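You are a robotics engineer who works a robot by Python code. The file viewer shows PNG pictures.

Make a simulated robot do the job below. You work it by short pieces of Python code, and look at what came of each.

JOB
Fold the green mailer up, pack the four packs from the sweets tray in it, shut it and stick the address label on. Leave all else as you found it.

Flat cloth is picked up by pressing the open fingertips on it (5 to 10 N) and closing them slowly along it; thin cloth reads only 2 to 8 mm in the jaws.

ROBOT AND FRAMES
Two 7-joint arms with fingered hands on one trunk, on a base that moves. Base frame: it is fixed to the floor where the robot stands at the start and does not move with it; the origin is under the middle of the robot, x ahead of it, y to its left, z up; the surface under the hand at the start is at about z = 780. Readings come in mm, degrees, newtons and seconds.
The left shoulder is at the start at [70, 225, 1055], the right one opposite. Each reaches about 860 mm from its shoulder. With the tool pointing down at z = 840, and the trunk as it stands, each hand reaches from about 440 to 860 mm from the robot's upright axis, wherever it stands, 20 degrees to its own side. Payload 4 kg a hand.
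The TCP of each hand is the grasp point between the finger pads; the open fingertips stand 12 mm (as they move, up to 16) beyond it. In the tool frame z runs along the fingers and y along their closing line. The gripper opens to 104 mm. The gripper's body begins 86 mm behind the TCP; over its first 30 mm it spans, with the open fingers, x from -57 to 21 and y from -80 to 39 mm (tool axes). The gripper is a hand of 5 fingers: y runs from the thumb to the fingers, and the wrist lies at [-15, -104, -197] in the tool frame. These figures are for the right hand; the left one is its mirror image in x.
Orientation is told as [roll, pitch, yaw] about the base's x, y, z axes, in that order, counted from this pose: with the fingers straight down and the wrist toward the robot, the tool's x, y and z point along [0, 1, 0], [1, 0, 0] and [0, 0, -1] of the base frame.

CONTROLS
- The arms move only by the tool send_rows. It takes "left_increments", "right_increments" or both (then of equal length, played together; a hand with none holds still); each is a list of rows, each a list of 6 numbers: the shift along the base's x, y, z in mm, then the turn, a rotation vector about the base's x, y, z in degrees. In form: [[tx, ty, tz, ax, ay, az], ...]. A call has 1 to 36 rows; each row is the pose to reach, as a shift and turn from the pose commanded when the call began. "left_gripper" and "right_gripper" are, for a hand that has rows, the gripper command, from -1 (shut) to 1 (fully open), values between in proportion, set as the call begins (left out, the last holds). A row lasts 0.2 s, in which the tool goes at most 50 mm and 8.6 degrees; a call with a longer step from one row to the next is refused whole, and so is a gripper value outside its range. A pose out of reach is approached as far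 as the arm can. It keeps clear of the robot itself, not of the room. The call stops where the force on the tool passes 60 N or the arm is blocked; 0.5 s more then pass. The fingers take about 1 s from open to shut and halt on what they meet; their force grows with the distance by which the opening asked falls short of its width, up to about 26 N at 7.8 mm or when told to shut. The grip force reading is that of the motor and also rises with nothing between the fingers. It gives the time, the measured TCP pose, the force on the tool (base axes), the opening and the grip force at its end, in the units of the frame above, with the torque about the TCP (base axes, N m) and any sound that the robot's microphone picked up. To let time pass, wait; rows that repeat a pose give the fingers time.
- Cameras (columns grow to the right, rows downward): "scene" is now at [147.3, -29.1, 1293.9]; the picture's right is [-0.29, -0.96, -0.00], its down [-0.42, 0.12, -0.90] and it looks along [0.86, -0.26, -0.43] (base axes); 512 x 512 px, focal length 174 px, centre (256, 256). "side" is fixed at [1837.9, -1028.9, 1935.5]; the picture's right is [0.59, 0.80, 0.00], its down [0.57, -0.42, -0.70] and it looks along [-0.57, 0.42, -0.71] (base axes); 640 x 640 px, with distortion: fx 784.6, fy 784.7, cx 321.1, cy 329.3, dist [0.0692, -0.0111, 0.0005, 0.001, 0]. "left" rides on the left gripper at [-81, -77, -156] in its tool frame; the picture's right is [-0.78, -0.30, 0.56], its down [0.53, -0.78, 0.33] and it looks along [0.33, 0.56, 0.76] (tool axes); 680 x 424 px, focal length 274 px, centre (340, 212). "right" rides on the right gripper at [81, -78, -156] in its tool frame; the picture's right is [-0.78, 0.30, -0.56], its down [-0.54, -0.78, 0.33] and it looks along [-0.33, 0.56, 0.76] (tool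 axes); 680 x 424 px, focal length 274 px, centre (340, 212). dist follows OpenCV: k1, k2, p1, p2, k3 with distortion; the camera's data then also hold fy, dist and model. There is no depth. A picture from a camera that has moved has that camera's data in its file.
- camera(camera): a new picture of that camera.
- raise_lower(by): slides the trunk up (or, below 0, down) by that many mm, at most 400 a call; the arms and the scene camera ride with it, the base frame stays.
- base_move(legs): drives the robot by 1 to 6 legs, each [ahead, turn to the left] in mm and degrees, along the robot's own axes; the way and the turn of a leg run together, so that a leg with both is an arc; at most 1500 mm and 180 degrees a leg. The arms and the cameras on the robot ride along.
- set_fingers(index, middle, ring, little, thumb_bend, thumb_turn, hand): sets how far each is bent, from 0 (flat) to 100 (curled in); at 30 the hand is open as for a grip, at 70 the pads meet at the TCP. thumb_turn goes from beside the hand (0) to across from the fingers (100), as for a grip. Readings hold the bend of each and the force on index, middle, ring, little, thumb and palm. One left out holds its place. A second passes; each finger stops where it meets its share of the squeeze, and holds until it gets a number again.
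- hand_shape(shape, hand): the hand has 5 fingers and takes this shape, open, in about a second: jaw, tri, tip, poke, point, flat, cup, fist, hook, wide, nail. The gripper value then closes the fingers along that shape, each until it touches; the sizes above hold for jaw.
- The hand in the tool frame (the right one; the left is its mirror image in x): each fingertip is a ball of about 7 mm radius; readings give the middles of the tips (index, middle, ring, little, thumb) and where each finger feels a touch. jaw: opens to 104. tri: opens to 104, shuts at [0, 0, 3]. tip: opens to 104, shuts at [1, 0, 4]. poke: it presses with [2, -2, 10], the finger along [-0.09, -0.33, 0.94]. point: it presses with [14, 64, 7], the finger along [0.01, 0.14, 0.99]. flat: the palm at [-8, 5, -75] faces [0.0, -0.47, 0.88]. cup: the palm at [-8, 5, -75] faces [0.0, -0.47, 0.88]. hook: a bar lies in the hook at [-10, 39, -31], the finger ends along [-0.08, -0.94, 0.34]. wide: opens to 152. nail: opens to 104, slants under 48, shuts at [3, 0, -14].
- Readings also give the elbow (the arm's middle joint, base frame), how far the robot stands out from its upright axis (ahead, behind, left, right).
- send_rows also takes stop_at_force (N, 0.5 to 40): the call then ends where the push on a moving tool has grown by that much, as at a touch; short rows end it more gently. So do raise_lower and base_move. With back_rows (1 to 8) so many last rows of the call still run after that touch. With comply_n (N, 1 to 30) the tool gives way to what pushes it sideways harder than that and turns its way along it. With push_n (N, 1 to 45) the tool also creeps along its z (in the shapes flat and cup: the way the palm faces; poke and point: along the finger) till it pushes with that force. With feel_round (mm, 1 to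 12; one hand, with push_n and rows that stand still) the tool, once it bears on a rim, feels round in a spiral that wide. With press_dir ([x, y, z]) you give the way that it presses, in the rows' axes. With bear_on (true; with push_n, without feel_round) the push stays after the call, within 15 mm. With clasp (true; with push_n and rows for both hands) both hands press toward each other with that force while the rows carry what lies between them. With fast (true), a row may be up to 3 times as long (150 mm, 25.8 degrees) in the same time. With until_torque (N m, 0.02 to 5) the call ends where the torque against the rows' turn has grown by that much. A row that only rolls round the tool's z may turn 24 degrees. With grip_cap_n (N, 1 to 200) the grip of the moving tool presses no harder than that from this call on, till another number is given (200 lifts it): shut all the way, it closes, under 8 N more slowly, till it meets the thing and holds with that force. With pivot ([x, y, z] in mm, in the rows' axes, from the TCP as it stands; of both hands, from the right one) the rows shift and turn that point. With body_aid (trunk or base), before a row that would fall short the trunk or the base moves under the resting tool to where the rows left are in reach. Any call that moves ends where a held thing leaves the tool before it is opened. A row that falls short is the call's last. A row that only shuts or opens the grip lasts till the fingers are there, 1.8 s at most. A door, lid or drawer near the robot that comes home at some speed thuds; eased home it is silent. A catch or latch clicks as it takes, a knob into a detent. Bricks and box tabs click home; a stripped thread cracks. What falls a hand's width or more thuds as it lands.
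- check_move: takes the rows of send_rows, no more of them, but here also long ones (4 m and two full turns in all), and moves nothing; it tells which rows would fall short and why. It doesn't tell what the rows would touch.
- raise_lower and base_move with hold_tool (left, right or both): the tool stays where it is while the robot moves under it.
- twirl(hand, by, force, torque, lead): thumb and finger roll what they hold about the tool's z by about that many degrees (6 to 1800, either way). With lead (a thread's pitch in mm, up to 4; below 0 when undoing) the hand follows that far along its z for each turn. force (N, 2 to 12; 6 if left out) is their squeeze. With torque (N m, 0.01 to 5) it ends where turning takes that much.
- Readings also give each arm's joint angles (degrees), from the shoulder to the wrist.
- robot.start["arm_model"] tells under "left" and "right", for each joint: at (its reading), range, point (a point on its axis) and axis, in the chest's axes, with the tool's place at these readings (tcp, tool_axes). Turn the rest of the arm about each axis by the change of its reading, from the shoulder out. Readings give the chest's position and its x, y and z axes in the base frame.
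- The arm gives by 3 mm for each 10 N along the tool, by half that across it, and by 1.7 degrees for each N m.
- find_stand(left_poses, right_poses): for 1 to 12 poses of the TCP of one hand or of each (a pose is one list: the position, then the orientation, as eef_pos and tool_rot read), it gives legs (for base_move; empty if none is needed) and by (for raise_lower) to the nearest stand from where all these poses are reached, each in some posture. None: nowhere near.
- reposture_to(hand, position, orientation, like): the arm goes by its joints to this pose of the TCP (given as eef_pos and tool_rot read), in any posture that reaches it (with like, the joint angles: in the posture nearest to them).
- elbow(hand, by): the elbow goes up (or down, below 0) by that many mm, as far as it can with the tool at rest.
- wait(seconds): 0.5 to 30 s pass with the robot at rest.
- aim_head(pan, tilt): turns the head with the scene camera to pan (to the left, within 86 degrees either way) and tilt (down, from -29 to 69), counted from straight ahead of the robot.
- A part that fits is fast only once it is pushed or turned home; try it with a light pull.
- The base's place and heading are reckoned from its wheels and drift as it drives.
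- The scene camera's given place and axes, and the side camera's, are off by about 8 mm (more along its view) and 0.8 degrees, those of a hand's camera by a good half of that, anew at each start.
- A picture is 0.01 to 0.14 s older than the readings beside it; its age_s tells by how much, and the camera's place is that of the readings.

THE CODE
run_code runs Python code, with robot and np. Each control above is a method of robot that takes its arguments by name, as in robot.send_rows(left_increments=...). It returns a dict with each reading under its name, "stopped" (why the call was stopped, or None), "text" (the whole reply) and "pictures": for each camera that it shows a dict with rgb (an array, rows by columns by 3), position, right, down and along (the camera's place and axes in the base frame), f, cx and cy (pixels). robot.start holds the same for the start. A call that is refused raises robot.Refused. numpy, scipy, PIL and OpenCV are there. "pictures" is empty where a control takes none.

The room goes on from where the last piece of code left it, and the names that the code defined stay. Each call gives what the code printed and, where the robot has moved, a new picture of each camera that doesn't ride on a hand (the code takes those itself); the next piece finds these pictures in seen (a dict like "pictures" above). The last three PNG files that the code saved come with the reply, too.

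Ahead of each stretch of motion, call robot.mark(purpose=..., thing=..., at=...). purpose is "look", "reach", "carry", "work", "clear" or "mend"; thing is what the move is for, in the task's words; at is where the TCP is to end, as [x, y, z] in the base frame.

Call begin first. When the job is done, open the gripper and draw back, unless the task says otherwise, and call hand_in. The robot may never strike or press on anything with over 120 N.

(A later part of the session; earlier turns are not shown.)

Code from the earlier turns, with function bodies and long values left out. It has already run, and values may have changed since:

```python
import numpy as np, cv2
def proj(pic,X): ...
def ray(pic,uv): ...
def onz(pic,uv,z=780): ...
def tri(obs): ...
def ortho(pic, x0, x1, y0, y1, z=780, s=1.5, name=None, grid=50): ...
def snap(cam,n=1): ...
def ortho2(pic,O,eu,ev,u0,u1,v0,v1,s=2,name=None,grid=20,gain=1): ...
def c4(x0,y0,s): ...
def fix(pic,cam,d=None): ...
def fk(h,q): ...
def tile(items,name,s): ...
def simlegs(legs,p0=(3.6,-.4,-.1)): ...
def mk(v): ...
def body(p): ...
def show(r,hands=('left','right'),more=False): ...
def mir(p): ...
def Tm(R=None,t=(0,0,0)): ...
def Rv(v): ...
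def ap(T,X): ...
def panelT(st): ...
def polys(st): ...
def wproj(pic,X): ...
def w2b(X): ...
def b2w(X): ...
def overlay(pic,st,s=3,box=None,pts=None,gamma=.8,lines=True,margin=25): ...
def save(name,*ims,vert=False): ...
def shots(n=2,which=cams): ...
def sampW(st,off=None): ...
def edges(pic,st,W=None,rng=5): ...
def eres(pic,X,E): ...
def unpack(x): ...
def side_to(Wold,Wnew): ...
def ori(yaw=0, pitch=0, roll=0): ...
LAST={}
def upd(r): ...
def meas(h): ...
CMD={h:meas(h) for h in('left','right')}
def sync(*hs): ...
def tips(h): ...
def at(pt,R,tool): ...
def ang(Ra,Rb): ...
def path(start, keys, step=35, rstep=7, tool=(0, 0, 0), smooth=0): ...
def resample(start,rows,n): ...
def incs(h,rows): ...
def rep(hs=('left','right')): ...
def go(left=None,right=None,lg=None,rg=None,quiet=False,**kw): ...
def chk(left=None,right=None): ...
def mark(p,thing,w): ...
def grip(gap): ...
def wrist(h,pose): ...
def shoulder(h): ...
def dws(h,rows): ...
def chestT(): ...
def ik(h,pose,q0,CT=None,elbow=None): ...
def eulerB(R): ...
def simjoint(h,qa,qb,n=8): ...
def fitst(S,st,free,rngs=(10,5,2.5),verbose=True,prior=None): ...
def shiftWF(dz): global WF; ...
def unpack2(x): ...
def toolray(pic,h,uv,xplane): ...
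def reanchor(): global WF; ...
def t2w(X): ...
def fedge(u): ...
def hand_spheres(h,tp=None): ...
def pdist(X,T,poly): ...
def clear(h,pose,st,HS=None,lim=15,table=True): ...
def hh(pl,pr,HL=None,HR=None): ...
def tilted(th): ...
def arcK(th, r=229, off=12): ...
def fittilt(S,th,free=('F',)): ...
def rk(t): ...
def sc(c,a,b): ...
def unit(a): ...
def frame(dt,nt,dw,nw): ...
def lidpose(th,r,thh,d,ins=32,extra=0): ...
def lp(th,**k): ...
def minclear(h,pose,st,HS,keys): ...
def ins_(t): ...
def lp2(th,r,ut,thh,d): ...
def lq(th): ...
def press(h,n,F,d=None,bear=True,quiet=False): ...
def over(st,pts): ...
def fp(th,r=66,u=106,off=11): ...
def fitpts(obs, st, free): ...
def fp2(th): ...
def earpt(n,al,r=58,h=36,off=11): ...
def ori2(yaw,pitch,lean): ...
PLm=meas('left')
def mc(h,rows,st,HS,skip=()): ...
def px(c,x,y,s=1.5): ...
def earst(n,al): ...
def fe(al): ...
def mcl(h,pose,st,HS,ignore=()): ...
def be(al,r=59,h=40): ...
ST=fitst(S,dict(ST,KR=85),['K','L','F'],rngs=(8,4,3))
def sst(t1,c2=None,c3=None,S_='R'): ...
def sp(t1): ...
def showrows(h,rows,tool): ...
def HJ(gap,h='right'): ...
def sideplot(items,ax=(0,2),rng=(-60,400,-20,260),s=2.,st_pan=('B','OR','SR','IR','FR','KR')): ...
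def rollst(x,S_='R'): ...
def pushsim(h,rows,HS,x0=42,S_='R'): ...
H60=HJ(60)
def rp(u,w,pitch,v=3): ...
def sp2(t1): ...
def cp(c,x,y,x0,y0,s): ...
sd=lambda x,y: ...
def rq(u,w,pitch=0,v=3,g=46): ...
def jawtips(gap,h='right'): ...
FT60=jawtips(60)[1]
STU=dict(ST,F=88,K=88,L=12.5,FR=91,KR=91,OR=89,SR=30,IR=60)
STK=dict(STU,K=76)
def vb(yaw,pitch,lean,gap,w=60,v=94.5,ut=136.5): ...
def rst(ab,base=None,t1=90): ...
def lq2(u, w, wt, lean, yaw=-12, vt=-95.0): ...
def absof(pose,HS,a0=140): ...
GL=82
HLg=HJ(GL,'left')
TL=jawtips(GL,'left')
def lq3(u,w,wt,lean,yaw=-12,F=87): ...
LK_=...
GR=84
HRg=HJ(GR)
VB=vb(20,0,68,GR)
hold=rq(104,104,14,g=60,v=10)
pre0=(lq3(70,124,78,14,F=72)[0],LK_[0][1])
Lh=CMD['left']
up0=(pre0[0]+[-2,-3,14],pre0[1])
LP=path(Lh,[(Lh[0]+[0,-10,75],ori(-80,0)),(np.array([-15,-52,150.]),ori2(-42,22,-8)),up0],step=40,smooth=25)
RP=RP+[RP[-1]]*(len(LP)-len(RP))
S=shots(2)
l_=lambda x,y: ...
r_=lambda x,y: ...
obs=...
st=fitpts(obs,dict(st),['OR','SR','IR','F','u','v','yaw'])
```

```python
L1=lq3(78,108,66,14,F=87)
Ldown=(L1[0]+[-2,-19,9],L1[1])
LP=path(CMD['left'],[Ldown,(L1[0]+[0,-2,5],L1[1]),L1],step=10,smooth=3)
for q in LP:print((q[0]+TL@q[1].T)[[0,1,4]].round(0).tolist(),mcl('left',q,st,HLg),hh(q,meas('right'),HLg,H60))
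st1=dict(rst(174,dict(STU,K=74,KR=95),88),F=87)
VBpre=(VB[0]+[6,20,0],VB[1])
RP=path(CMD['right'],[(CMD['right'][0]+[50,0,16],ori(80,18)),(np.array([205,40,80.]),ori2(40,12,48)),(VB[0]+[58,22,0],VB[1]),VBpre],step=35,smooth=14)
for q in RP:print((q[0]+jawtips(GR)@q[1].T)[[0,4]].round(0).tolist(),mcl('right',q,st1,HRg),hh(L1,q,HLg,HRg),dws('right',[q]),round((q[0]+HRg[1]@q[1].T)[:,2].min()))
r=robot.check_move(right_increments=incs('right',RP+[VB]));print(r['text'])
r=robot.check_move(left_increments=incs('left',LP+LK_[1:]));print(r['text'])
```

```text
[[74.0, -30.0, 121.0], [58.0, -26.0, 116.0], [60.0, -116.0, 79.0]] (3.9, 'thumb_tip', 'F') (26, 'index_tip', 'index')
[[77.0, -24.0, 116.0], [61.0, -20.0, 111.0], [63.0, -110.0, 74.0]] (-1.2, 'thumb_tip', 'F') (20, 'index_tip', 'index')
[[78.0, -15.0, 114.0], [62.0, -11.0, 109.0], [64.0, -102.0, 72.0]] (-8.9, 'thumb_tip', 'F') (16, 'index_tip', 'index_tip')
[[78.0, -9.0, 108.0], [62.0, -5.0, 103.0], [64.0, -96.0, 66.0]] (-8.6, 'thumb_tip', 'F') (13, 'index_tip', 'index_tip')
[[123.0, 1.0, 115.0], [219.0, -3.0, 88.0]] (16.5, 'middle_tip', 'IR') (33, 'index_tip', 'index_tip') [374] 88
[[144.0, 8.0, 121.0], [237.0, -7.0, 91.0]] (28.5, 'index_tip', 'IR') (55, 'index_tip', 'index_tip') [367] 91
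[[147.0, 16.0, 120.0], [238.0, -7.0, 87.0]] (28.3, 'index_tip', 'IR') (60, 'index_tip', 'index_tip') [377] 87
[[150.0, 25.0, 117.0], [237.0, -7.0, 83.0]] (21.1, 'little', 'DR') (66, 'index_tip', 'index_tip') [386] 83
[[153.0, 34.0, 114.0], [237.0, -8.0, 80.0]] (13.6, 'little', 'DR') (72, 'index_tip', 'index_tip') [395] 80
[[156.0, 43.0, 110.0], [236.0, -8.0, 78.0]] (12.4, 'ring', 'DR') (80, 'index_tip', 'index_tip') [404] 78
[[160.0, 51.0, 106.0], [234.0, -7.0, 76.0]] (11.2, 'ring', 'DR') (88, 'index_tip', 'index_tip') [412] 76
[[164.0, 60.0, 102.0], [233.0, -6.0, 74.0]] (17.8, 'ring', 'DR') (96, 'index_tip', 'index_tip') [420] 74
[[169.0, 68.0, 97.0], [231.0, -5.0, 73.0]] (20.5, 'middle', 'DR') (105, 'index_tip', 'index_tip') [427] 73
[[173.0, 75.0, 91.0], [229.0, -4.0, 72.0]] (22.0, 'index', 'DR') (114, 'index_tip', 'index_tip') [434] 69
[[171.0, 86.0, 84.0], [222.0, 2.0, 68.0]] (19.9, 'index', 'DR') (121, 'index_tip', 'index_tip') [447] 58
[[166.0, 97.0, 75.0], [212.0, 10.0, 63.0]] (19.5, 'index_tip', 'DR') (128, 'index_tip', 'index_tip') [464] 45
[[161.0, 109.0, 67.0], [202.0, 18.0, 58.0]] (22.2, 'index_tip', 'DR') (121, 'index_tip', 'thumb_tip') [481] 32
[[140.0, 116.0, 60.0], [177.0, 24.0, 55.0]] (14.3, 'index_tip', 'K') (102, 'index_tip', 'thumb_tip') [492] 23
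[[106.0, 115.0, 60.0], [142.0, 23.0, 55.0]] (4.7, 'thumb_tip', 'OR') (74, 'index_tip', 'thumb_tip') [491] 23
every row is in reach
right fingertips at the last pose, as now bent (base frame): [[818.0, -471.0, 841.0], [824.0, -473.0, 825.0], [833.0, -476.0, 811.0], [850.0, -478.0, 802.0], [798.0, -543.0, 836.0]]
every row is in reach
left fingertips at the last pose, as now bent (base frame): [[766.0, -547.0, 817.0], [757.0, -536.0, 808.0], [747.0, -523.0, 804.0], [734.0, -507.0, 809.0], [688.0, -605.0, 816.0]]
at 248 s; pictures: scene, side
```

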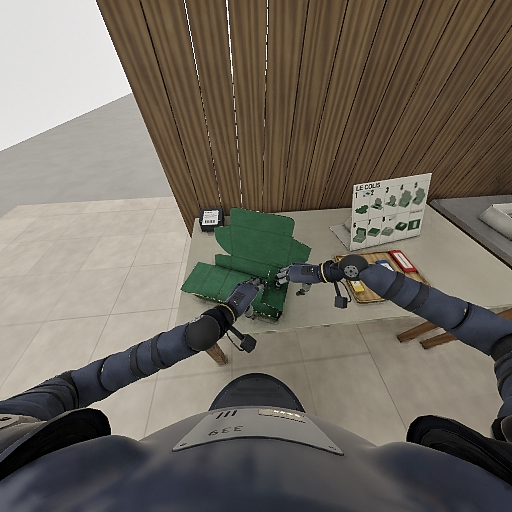

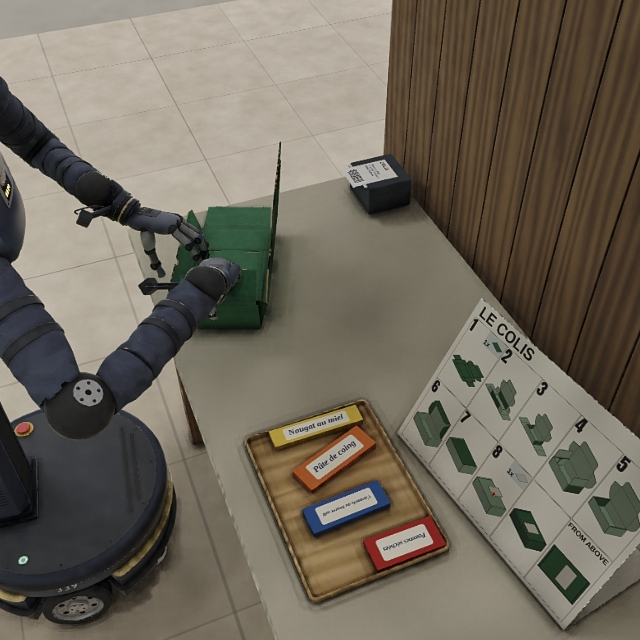

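```python
Ldown=(L1[0]+[-2,-19,6],L1[1])
LP=path(CMD['left'],[Ldown,(L1[0]+[0,-2,3],L1[1]),L1],step=10,smooth=3)
mark('work','mailer front wall and back wall',VBpre[0])
go(left=LP+[LP[-1]]*len(RP),right=[CMD['right']]*len(LP)+RP,rg=grip(60))
print(tips('left').round(0),tips('right').round(0))
S=shots(1)
st=st1
save('a.png',overlay(S['scene'],st,800),overlay(S['side'],st,800))
save('b.png',overlay(S['left'],st,1.3,[0,0,680,424]),overlay(S['right'],st,1.3,[0,0,680,424]))
```

```text
t 252.9 stopped: None
  ! left_touch: [-, -, [27.4, 49.2, 7.2], -, -]
  ! right_touch: [[5.4, 31.4, 4.4], -, -, -, -]
  ! left joints allow a turn about the tool's z of: [210.0, -70.0]
  ! right joints allow a turn about the tool's z of: [20.0, -90.0]
  left tcp [ 68.  -55.4  88.8] err [ 0.6 -2.9 -0.1] 0.3 F [-0.4 -0.7  1. ] gap 80.3 fing [0.0, 0.0, 1.1, 0.0, 0.2, 0.0] q [14, 32, -60, 125, -11, -50, 59]
  right tcp [126.9  67.2  54.4] err [-0.4 -3.1 -1.3] 0.5 F [-0.3  0.8 -0.9] gap 61.3 fing [1.1, 0.0, 0.1, 0.0, 0.1, 0.0] q [20, 46, -50, 88, 136, -21, -18]
[[ 79. -12. 107.]
 [ 63.  -9. 104.]
 [ 47.  -6. 103.]
 [ 28.  -8. 113.]
 [ 64. -98.  65.]] [[109. 101.  59.]
 [116. 102.  43.]
 [124. 105.  28.]
 [139. 114.  20.]
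 [137.  30.  53.]]
at 253 s; pictures: scene, side, a.png, b.png
```

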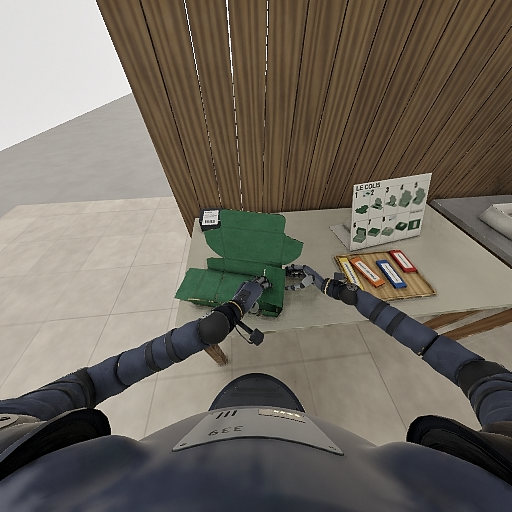

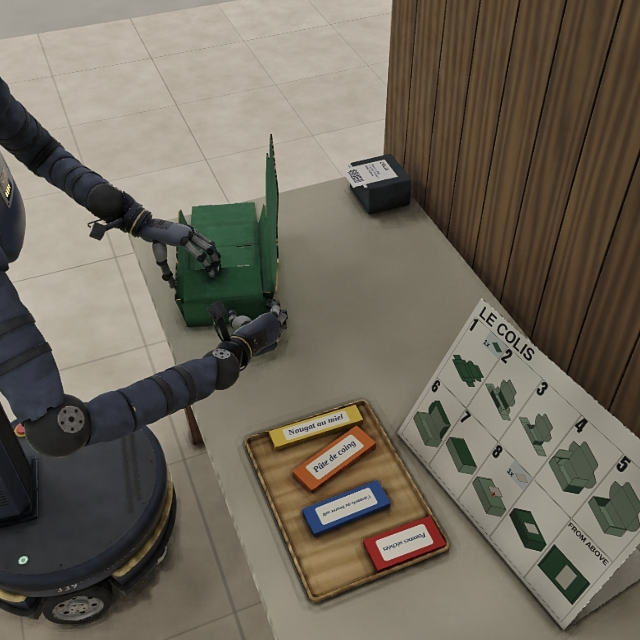

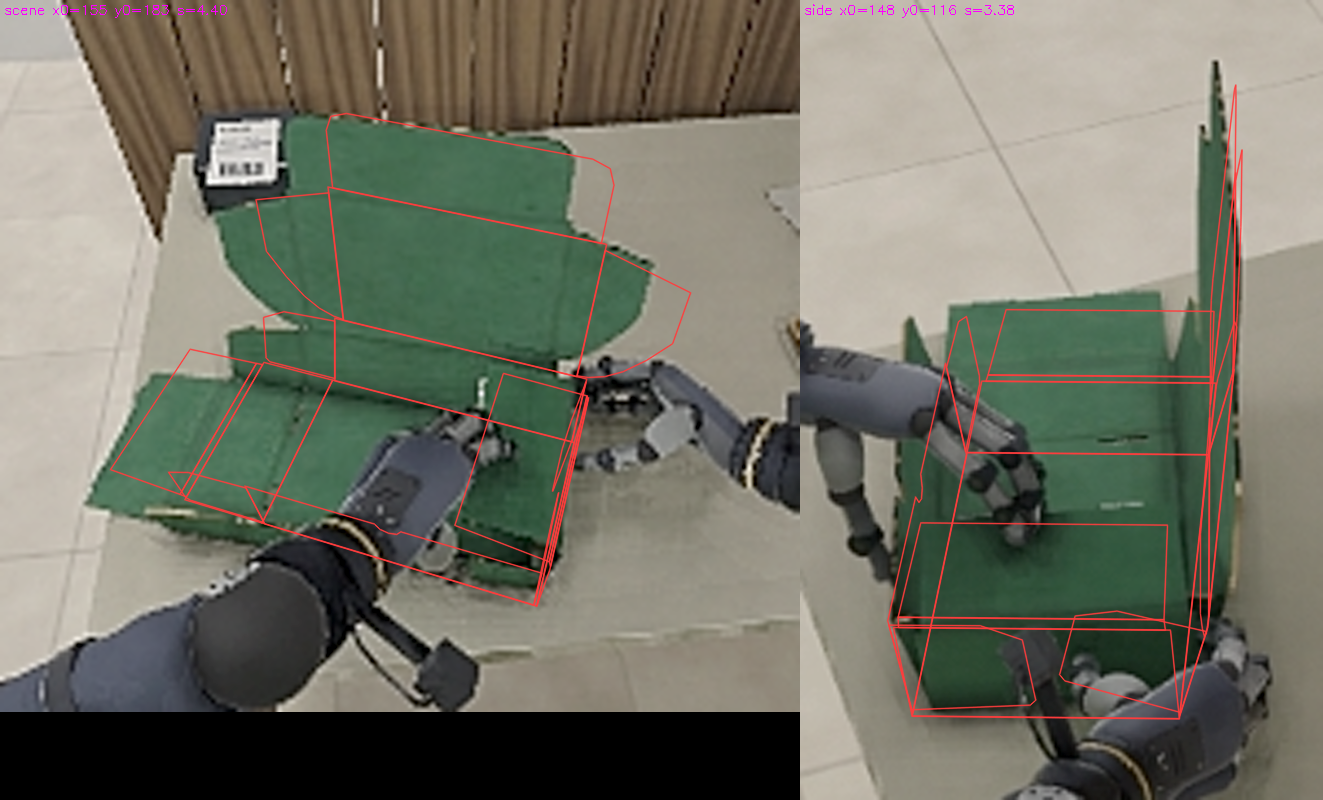

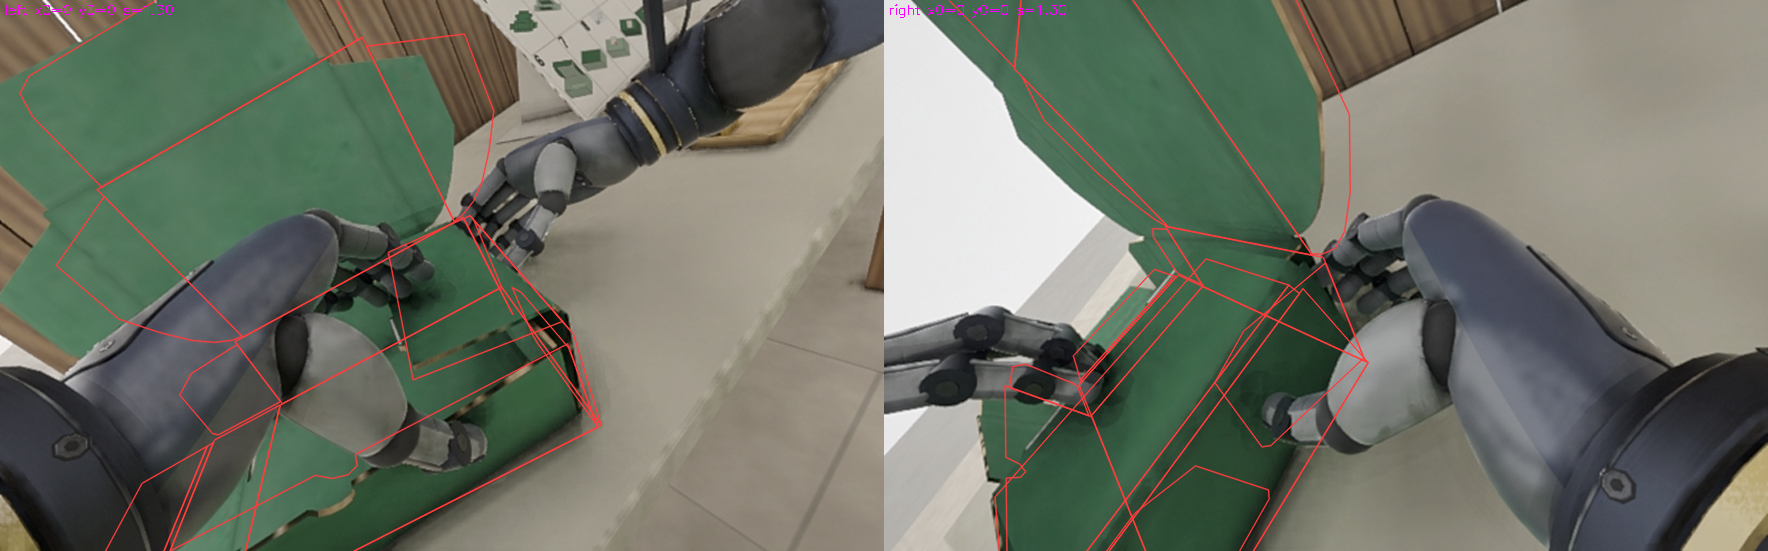

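```python
S=shots(3)
st=dict(st1,u=-22,v=-3,yaw=6,F=80,K=74,OR=80,SR=36,IR=52)
st=fitst({c:S[c] for c in('scene','side')},st,['u','v','yaw','F','K'],rngs=(14,8,4))
st=fitst(S,st,['u','v','yaw','F','K','L'],rngs=(6,3))
save('a.png',overlay(S['scene'],st,800),overlay(S['side'],st,800))
save('b.png',overlay(S['left'],st,3,[200,120,500,380]),overlay(S['right'],st,3,[50,150,380,410]))
```

```text
{'scene': 81, 'side': 84} med 0.4 {'u': (-13.6, 0.5), 'v': (-3.6, 0.8), 'yaw': (7.6, 0.1), 'F': (78.9, 0.8), 'K': (73.3, 0.2)}
{'side': 81, 'scene': 79, 'left': 11, 'right': 79} med 0.47 {'u': (-13.7, 0.4), 'v': (-3.2, 0.5), 'yaw': (7.4, 0.1), 'F': (78.6, 0.6), 'K': (74.4, 0.5), 'L': (11.0, 0.7)}
at 253 s; pictures: a.png, b.png
```

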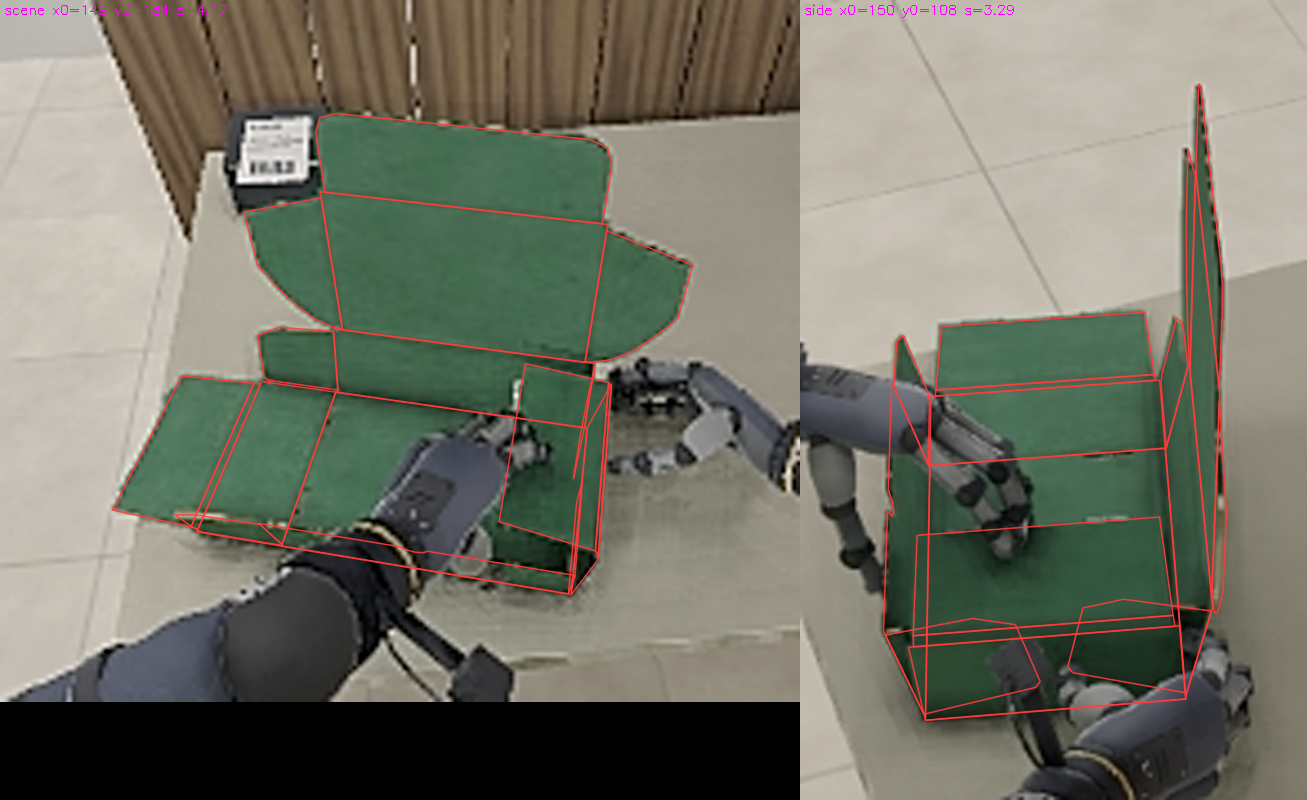

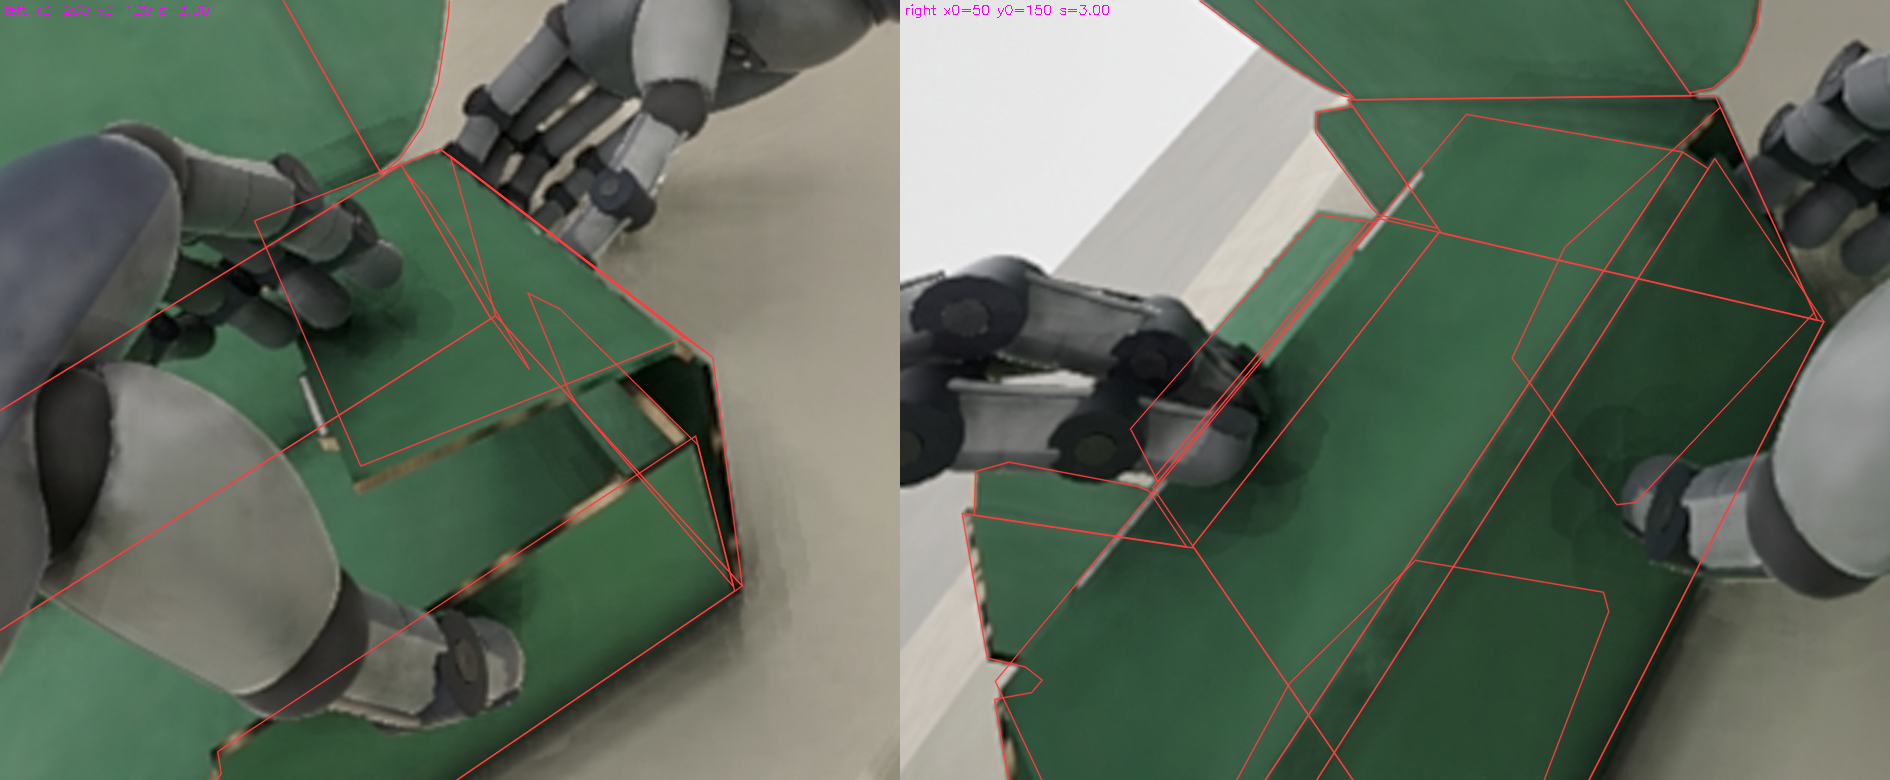

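```python
ST.update(u=st['u'],v=st['v'],yaw=st['yaw']);reanchor();sync()
st=dict(st,u=0,v=0,yaw=0)
print(tips('left').round(0),tips('right').round(0))
TR=jawtips(GR)
def vbi(yaw,u,v,w=60,pitch=0,lean=68): return at([u,v,w],ori2(yaw,pitch,lean),TR[0])
RP=path(CMD['right'],[vbi(20,141,112),vbi(27,120,115),vbi(27,102,114)],step=14,tool=TR[0],smooth=4)
RQ=path(RP[-1],[vbi(24,100,104),VB],step=6,tool=TR[0])
for q in RP:print((q[0]+TR@q[1].T)[[0,4]].round(0).tolist(),mcl('right',q,st,HRg))
L1=lq3(78,106,65,14,F=87)
LQ=resample(CMD['left'],[L1],len(RQ))
print(len(RP),len(RQ),(L1[0]+TL@L1[1].T).round(0))
mark('mend','mailer front wall and back wall',VB[0])
go(left=[CMD['left']]*len(RP)+LQ,right=RP+RQ,rg=grip(GR))
print(tips('left').round(0),tips('right').round(0))
S=shots(2)
st=dict(rst(178,STU,88),F=86,K=86,L=11)
st=fitst({c:S[c] for c in('scene','side')},st,['u','v','yaw','F','K'],rngs=(12,6,3))
st=fitst(S,st,['u','v','yaw','F','K','L'],rngs=(5,3))
save('a.png',overlay(S['scene'],st,800),overlay(S['side'],st,800))
save('b.png',overlay(S['left'],st,3,[200,120,500,380]),overlay(S['right'],st,3,[50,150,380,410]))
```

```text
[[  91.  -20.  107.]
 [  75.  -15.  104.]
 [  60.  -11.  103.]
 [  41.  -11.  113.]
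 [  65. -104.   65.]] [[135.  88.  59.]
 [142.  88.  43.]
 [150.  90.  28.]
 [166.  96.  20.]
 [154.  14.  53.]]
[[137.0, 106.0, 59.0], [169.0, 12.0, 54.0]] (6.7, 'index_tip', 'KR')
[[137.0, 113.0, 60.0], [176.0, 22.0, 55.0]] (10.3, 'index_tip', 'K')
[[125.0, 114.0, 60.0], [170.0, 26.0, 55.0]] (5.9, 'index_tip', 'K')
[[114.0, 115.0, 60.0], [161.0, 28.0, 55.0]] (6.1, 'index_tip', 'K')
[[102.0, 114.0, 60.0], [150.0, 27.0, 55.0]] (4.4, 'thumb_tip', 'OR')
5 4 [[ 78.  -9. 106.]
 [ 62.  -5. 101.]
 [ 45.  -2. 101.]
 [ 25.  -8. 112.]
 [ 64. -96.  65.]]
t 255.1 stopped: None
  ! left_touch: [-, -, [26.7, 48.8, 7.0], -, [1.2, -41.9, 5.1]]
  ! right_touch: [[6.9, 43.7, 6.7], -, -, -, [2.9, -47.8, 9.3]]
  ! left joints allow a turn about the tool's z of: [220.0, -60.0]
  ! right joints allow a turn about the tool's z of: [170.0, -80.0]
  left tcp [ 67.2 -51.6  88.2] err [0.  0.6 0.8] 0.3 F [-0.5 -0.2  0.3] gap 83.7 fing [0.0, 0.0, 1.1, 0.1, 0.9, 0.1] q [11, 28, -58, 124, -17, -55, 62]
  right tcp [122.1  50.9  57.9] err [0.8 0.6 2.2] 0.1 F [ 0.8  1.2 -0.1] gap 85.5 fing [1.1, 0.1, 0.0, 0.0, 0.7, 0.1] q [26, 42, -52, 83, 131, -29, -16]
[[ 78.  -8. 106.]
 [ 62.  -4. 103.]
 [ 46.  -4. 101.]
 [ 27.  -5. 111.]
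 [ 65. -94.  66.]] [[ 99.  96.  63.]
 [106.  97.  46.]
 [116.  97.  33.]
 [134. 104.  24.]
 [136.   5.  56.]]
{'scene': 96, 'side': 46} med 0.32 {'u': (-2.0, 0.6), 'v': (2.8, 0.9), 'yaw': (0.3, 0.2), 'F': (103.7, 1.3), 'K': (88.8, 0.2)}
{'side': 47, 'scene': 95, 'left': 18, 'right': 50} med 0.38 {'u': (-2.5, 0.5), 'v': (4.4, 1.0), 'yaw': (0.5, 0.2), 'F': (102.5, 1.5), 'K': (89.8, 0.6), 'L': (10.3, 0.7)}
at 255 s; pictures: scene, side, a.png, b.png
```

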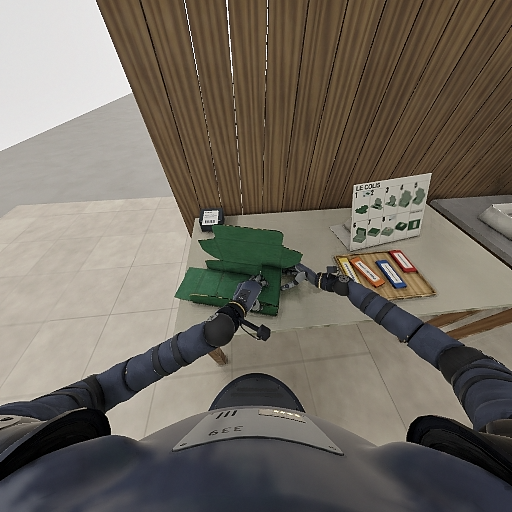

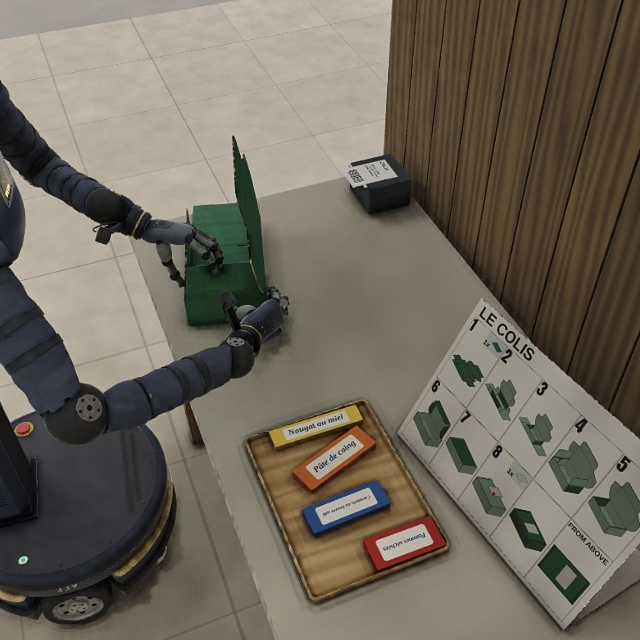

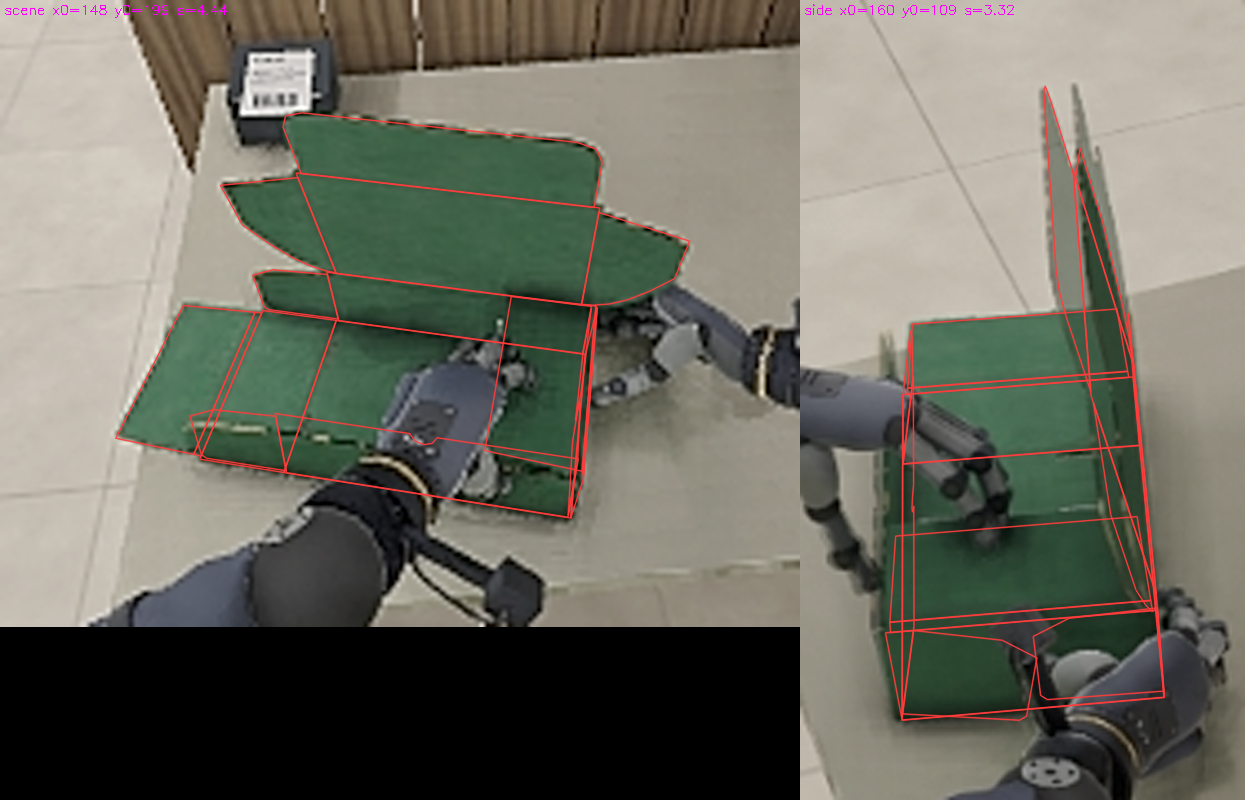

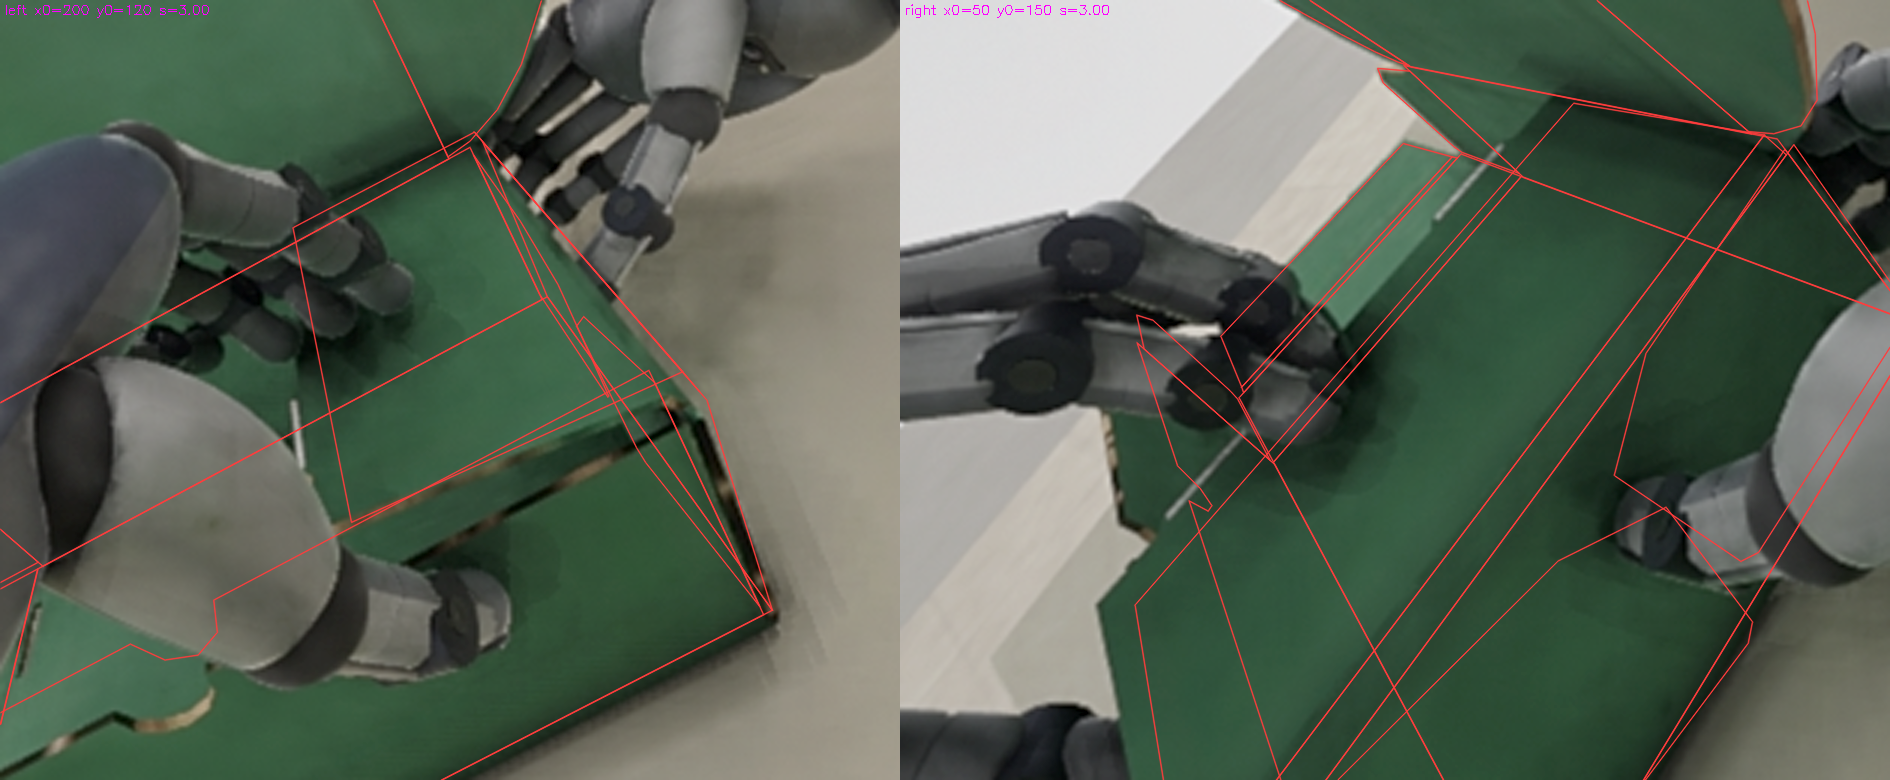

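```python
for wt in (14,22,30,45,55,62,68):
    q=lq3(106,40,wt,30,F=88);t=q[0]+TL@q[1].T
    print(wt,t[0].round(0),t[4].round(0),t[:4,2].min().round(0),{k:v for k,v in clear('left',q,rst(266),HLg,8).items() if k[1]!='IR'})
print(LAST['left_fingertips'])
```

```text
14 [106.   0.  40.] [ 95. -93.  14.] 26.0 {('palm', 'F'): -2, ('thumb', 'F'): 0, ('thumb_tip', 'F'): 0, ('thumb_tip', 'B'): 7, ('thumb_tip', 'table'): 7}
22 [106.  -2.  40.] [ 90. -96.  22.] 26.0 {('thumb', 'F'): 0, ('thumb_tip', 'F'): 3, ('palm', 'F'): 7}
30 [106.  -4.  40.] [ 85. -98.  30.] 26.0 {('thumb', 'F'): 0, ('thumb_tip', 'F'): 5}
45 [106.  -6.  40.] [ 76. -98.  45.] 26.0 {('thumb', 'F'): 0, ('thumb_tip', 'F'): 4}
55 [106. -10.  40.] [  71. -100.   55.] 26.0 {('thumb', 'F'): 0, ('thumb_tip', 'F'): 5}
62 [106. -12.  40.] [ 68. -99.  62.] 26.0 {('thumb', 'F'): 0, ('thumb_tip', 'F'): 2}
68 [106. -14.  40.] [ 65. -97.  68.] 25.0 {('thumb', 'F'): 0, ('thumb_tip', 'F'): 0}
[[-5.7, 48.0, 4.0], [11.3, 48.4, 3.4], [26.4, 46.3, 0.0], [41.7, 48.3, -14.3], [-1.0, -48.0, 2.8]]
at 255 s; pictures: none, as the robot has not moved
```

```python
LK_=[lq3(u,w,66,ln,F=88) for u,w,ln in((75,95,16),(73,80,20),(76,62,24),(85,47,28),(96,39,30),(103,37,30))]
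a=170
for q in LK_:
    a,n,r=absof(q,HLg,a);t=q[0]+TL@q[1].T
    print(a,n,r,'ix',t[0].round(0),'th',t[4].round(0),{k:v for k,v in clear('left',q,rst(a),HLg,12).items() if k[1]!='IR'},hh(q,VB,HLg,HRg))
LP=path(CMD['left'],LK_,step=8,rstep=4,tool=TL[0],smooth=4)
mark('work','mailer right inner wall',LP[-1][0])
go(left=LP,stop_at_force=10);rep(('right',))
print(tips('left').round(0),tips('right').round(0))
S=shots(1)
st=dict(rst(262,STU,89),u=0,v=2)
save('a.png',overlay(S['scene'],st,800),overlay(S['side'],st,800))
save('b.png',overlay(S['left'],st,1.3,[0,0,680,424]),overlay(S['right'],st,1.3,[0,0,680,424]))
```

```text
187 middle_tip 63 ix [75. -3. 95.] th [ 58. -94.  66.] {('thumb_tip', 'F'): 0, ('thumb', 'F'): 10} (59, 'index_tip', 'thumb_tip')
201 middle_tip 66 ix [73. -1. 80.] th [ 52. -94.  66.] {('thumb_tip', 'F'): 0, ('thumb', 'F'): 7} (53, 'index_tip', 'thumb_tip')
219 index_tip 52 ix [76. -2. 62.] th [ 48. -94.  66.] {('thumb_tip', 'F'): 0, ('thumb', 'F'): 3} (46, 'index_tip', 'thumb_tip')
237 index_tip 54 ix [85. -8. 47.] th [ 49. -96.  66.] {('thumb', 'F'): 0, ('thumb_tip', 'F'): 0} (38, 'index_tip', 'thumb_tip')
252 index_tip 53 ix [ 96. -15.  39.] th [ 55. -98.  66.] {('thumb', 'F'): 0, ('thumb_tip', 'F'): 1} (31, 'index_tip', 'thumb_tip')
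261 index_tip 51 ix [103. -16.  37.] th [ 61. -99.  66.] {('thumb', 'F'): 0, ('thumb_tip', 'F'): 1, ('index_tip', 'FR'): 12} (24, 'index', 'thumb_tip')
t 256.7 stopped: stopped in row 4 (right hand): the held thing left the tool; the commanded pose is now the measured one
  ! left_touch: [-, [15.3, 43.3, 11.1], -, -, [1.3, -36.2, 5.1]]
  ! right_touch: [[7.2, 42.8, 6.2], -, -, -, -]
  ! left joints allow a turn about the tool's z of: [240.0, -70.0]
  ! stopped in row 4 (right hand): the held thing left the tool; the commanded pose is now the measured one
  left tcp [ 63.  -49.2  82.8] err [0. 0. 0.] 0.0 F [-1.3 -0.2  1.4] gap 74.0 fing [0.0, 1.4, 0.0, 0.0, 0.7, 0.1] q [16, 29, -57, 124, -2, -59, 58]
t 256.7 stopped: stopped in row 4 (right hand): the held thing left the tool; the commanded pose is now the measured one
  ! left_touch: [-, [15.3, 43.3, 11.1], -, -, [1.3, -36.2, 5.1]]
  ! right_touch: [[7.2, 42.8, 6.2], -, -, -, -]
  ! left joints allow a turn about the tool's z of: [240.0, -70.0]
  ! stopped in row 4 (right hand): the held thing left the tool; the commanded pose is now the measured one
  right tcp [121.7  50.6  58. ] err [0.4 0.4 2.3] 0.1 F [-0.1 -0.2  0.5] gap 84.6 fing [0.4, 0.0, 0.1, 0.1, 0.0, 0.0] q [26, 42, -52, 83, 131, -29, -16]
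[[ 75.  -9.  93.]
 [ 59.  -4.  89.]
 [ 41.  -9.  85.]
 [ 25.  -5.  93.]
 [ 59. -90.  67.]] [[100.  95.  62.]
 [105.  97.  46.]
 [115. 101.  33.]
 [132. 105.  25.]
 [136.   2.  57.]]
at 257 s; pictures: scene, side, a.png, b.png
```

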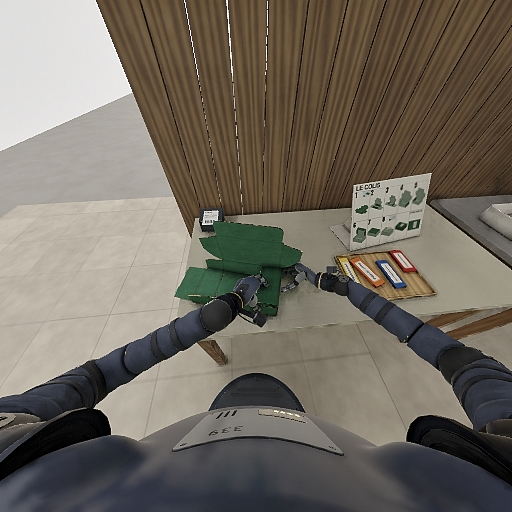

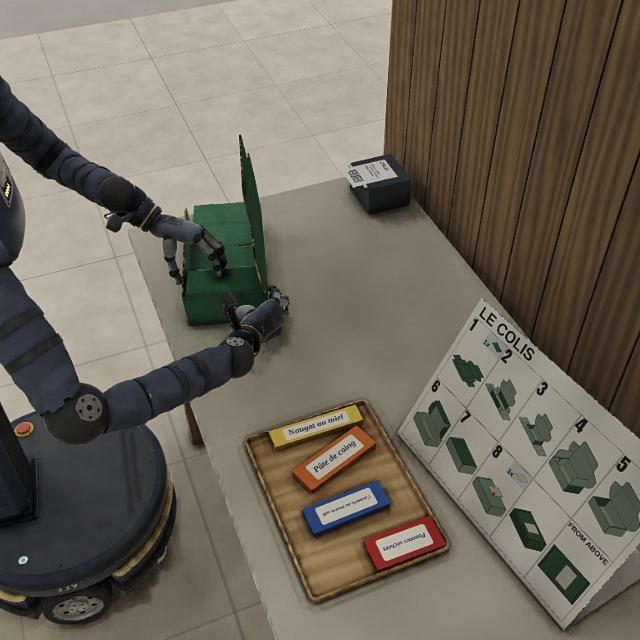

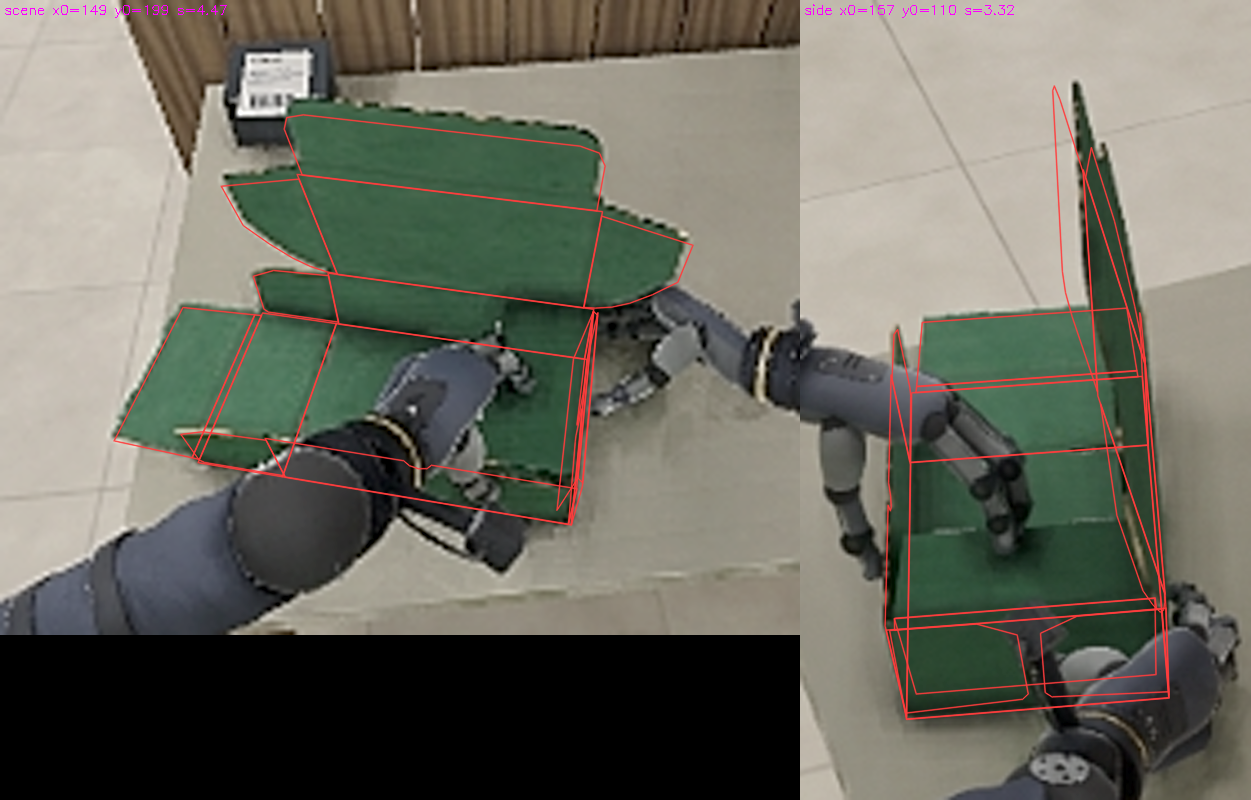

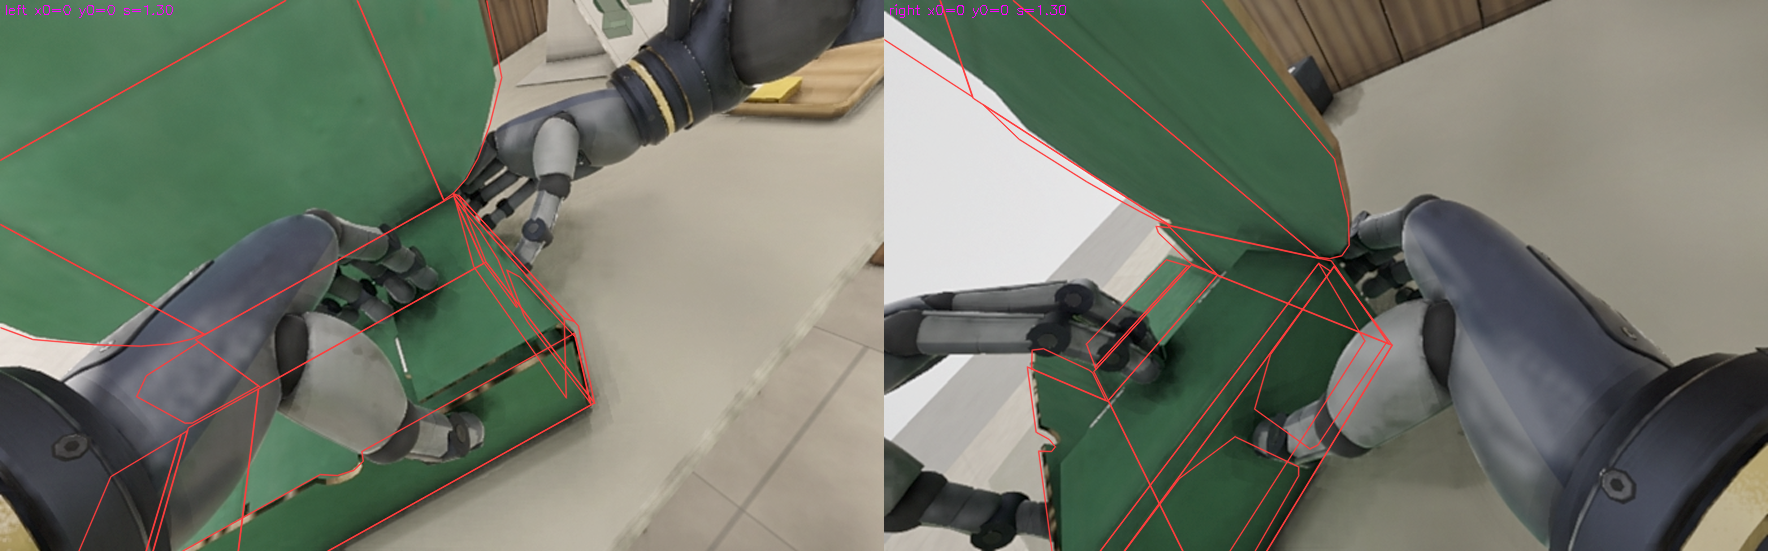

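```python
print(LAST['left_fingertips'],LAST['left_bend'],LAST['left_grasp_force'],LAST['right_grasp_force'])
LP=path(CMD['left'],LK_[1:],step=8,rstep=4,tool=TL[0],smooth=4)
go(left=LP,lg=grip(GL),stop_at_force=10);rep(('right',))
print(tips('left').round(0),tips('right').round(0))
S=shots(1)
save('a.png',overlay(S['scene'],st,800),overlay(S['side'],st,800))
save('b.png',overlay(S['left'],st,1.3,[0,0,680,424]),overlay(S['right'],st,1.3,[0,0,680,424]))
```

```text
[[-6.4, 43.0, 4.0], [10.9, 44.1, 4.1], [28.3, 36.6, 0.2], [42.1, 40.1, -11.2], [-0.1, -43.8, 3.3]] [42.0, 42.0, 47.0, 47.0, 42.0, 99.0] 1.4 0.1
t 259.7 stopped: None
  ! left_touch: [[-9.1, 50.9, 11.1], -, -, -, [3.0, -43.0, -17.4]]
  ! right_touch: [-, -, -, -, [1.6, -48.9, 9.0]]
  ! left joints allow a turn about the tool's z of: [130.0, -170.0]
  left tcp [ 78.2 -55.3  51. ] err [-0.5  0.  -1. ] 0.2 F [-3.1 -0.1  1.9] gap 81.8 fing [1.9, 0.0, 0.0, 0.1, 1.6, 0.0] q [36, 25, -58, 100, 58, -68, 39]
t 259.7 stopped: None
  ! left_touch: [[-9.1, 50.9, 11.1], -, -, -, [3.0, -43.0, -17.4]]
  ! right_touch: [-, -, -, -, [1.6, -48.9, 9.0]]
  ! left joints allow a turn about the tool's z of: [130.0, -170.0]
  right tcp [122.4  51.1  57.9] err [1.  0.9 2.2] 0.3 F [ 2.6  0.8 -0.1] gap 86.1 fing [0.2, 0.1, 0.0, 0.0, 2.1, 0.0] q [26, 42, -52, 83, 131, -30, -16]
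[[ 102.  -17.   35.]
 [  88.  -13.   26.]
 [  73.   -7.   22.]
 [  55.   -1.   26.]
 [  61. -100.   64.]] [[100.  95.  62.]
 [106.  97.  46.]
 [116. 101.  33.]
 [133. 106.  25.]
 [137.   2.  57.]]
at 260 s; pictures: scene, side, a.png, b.png
```

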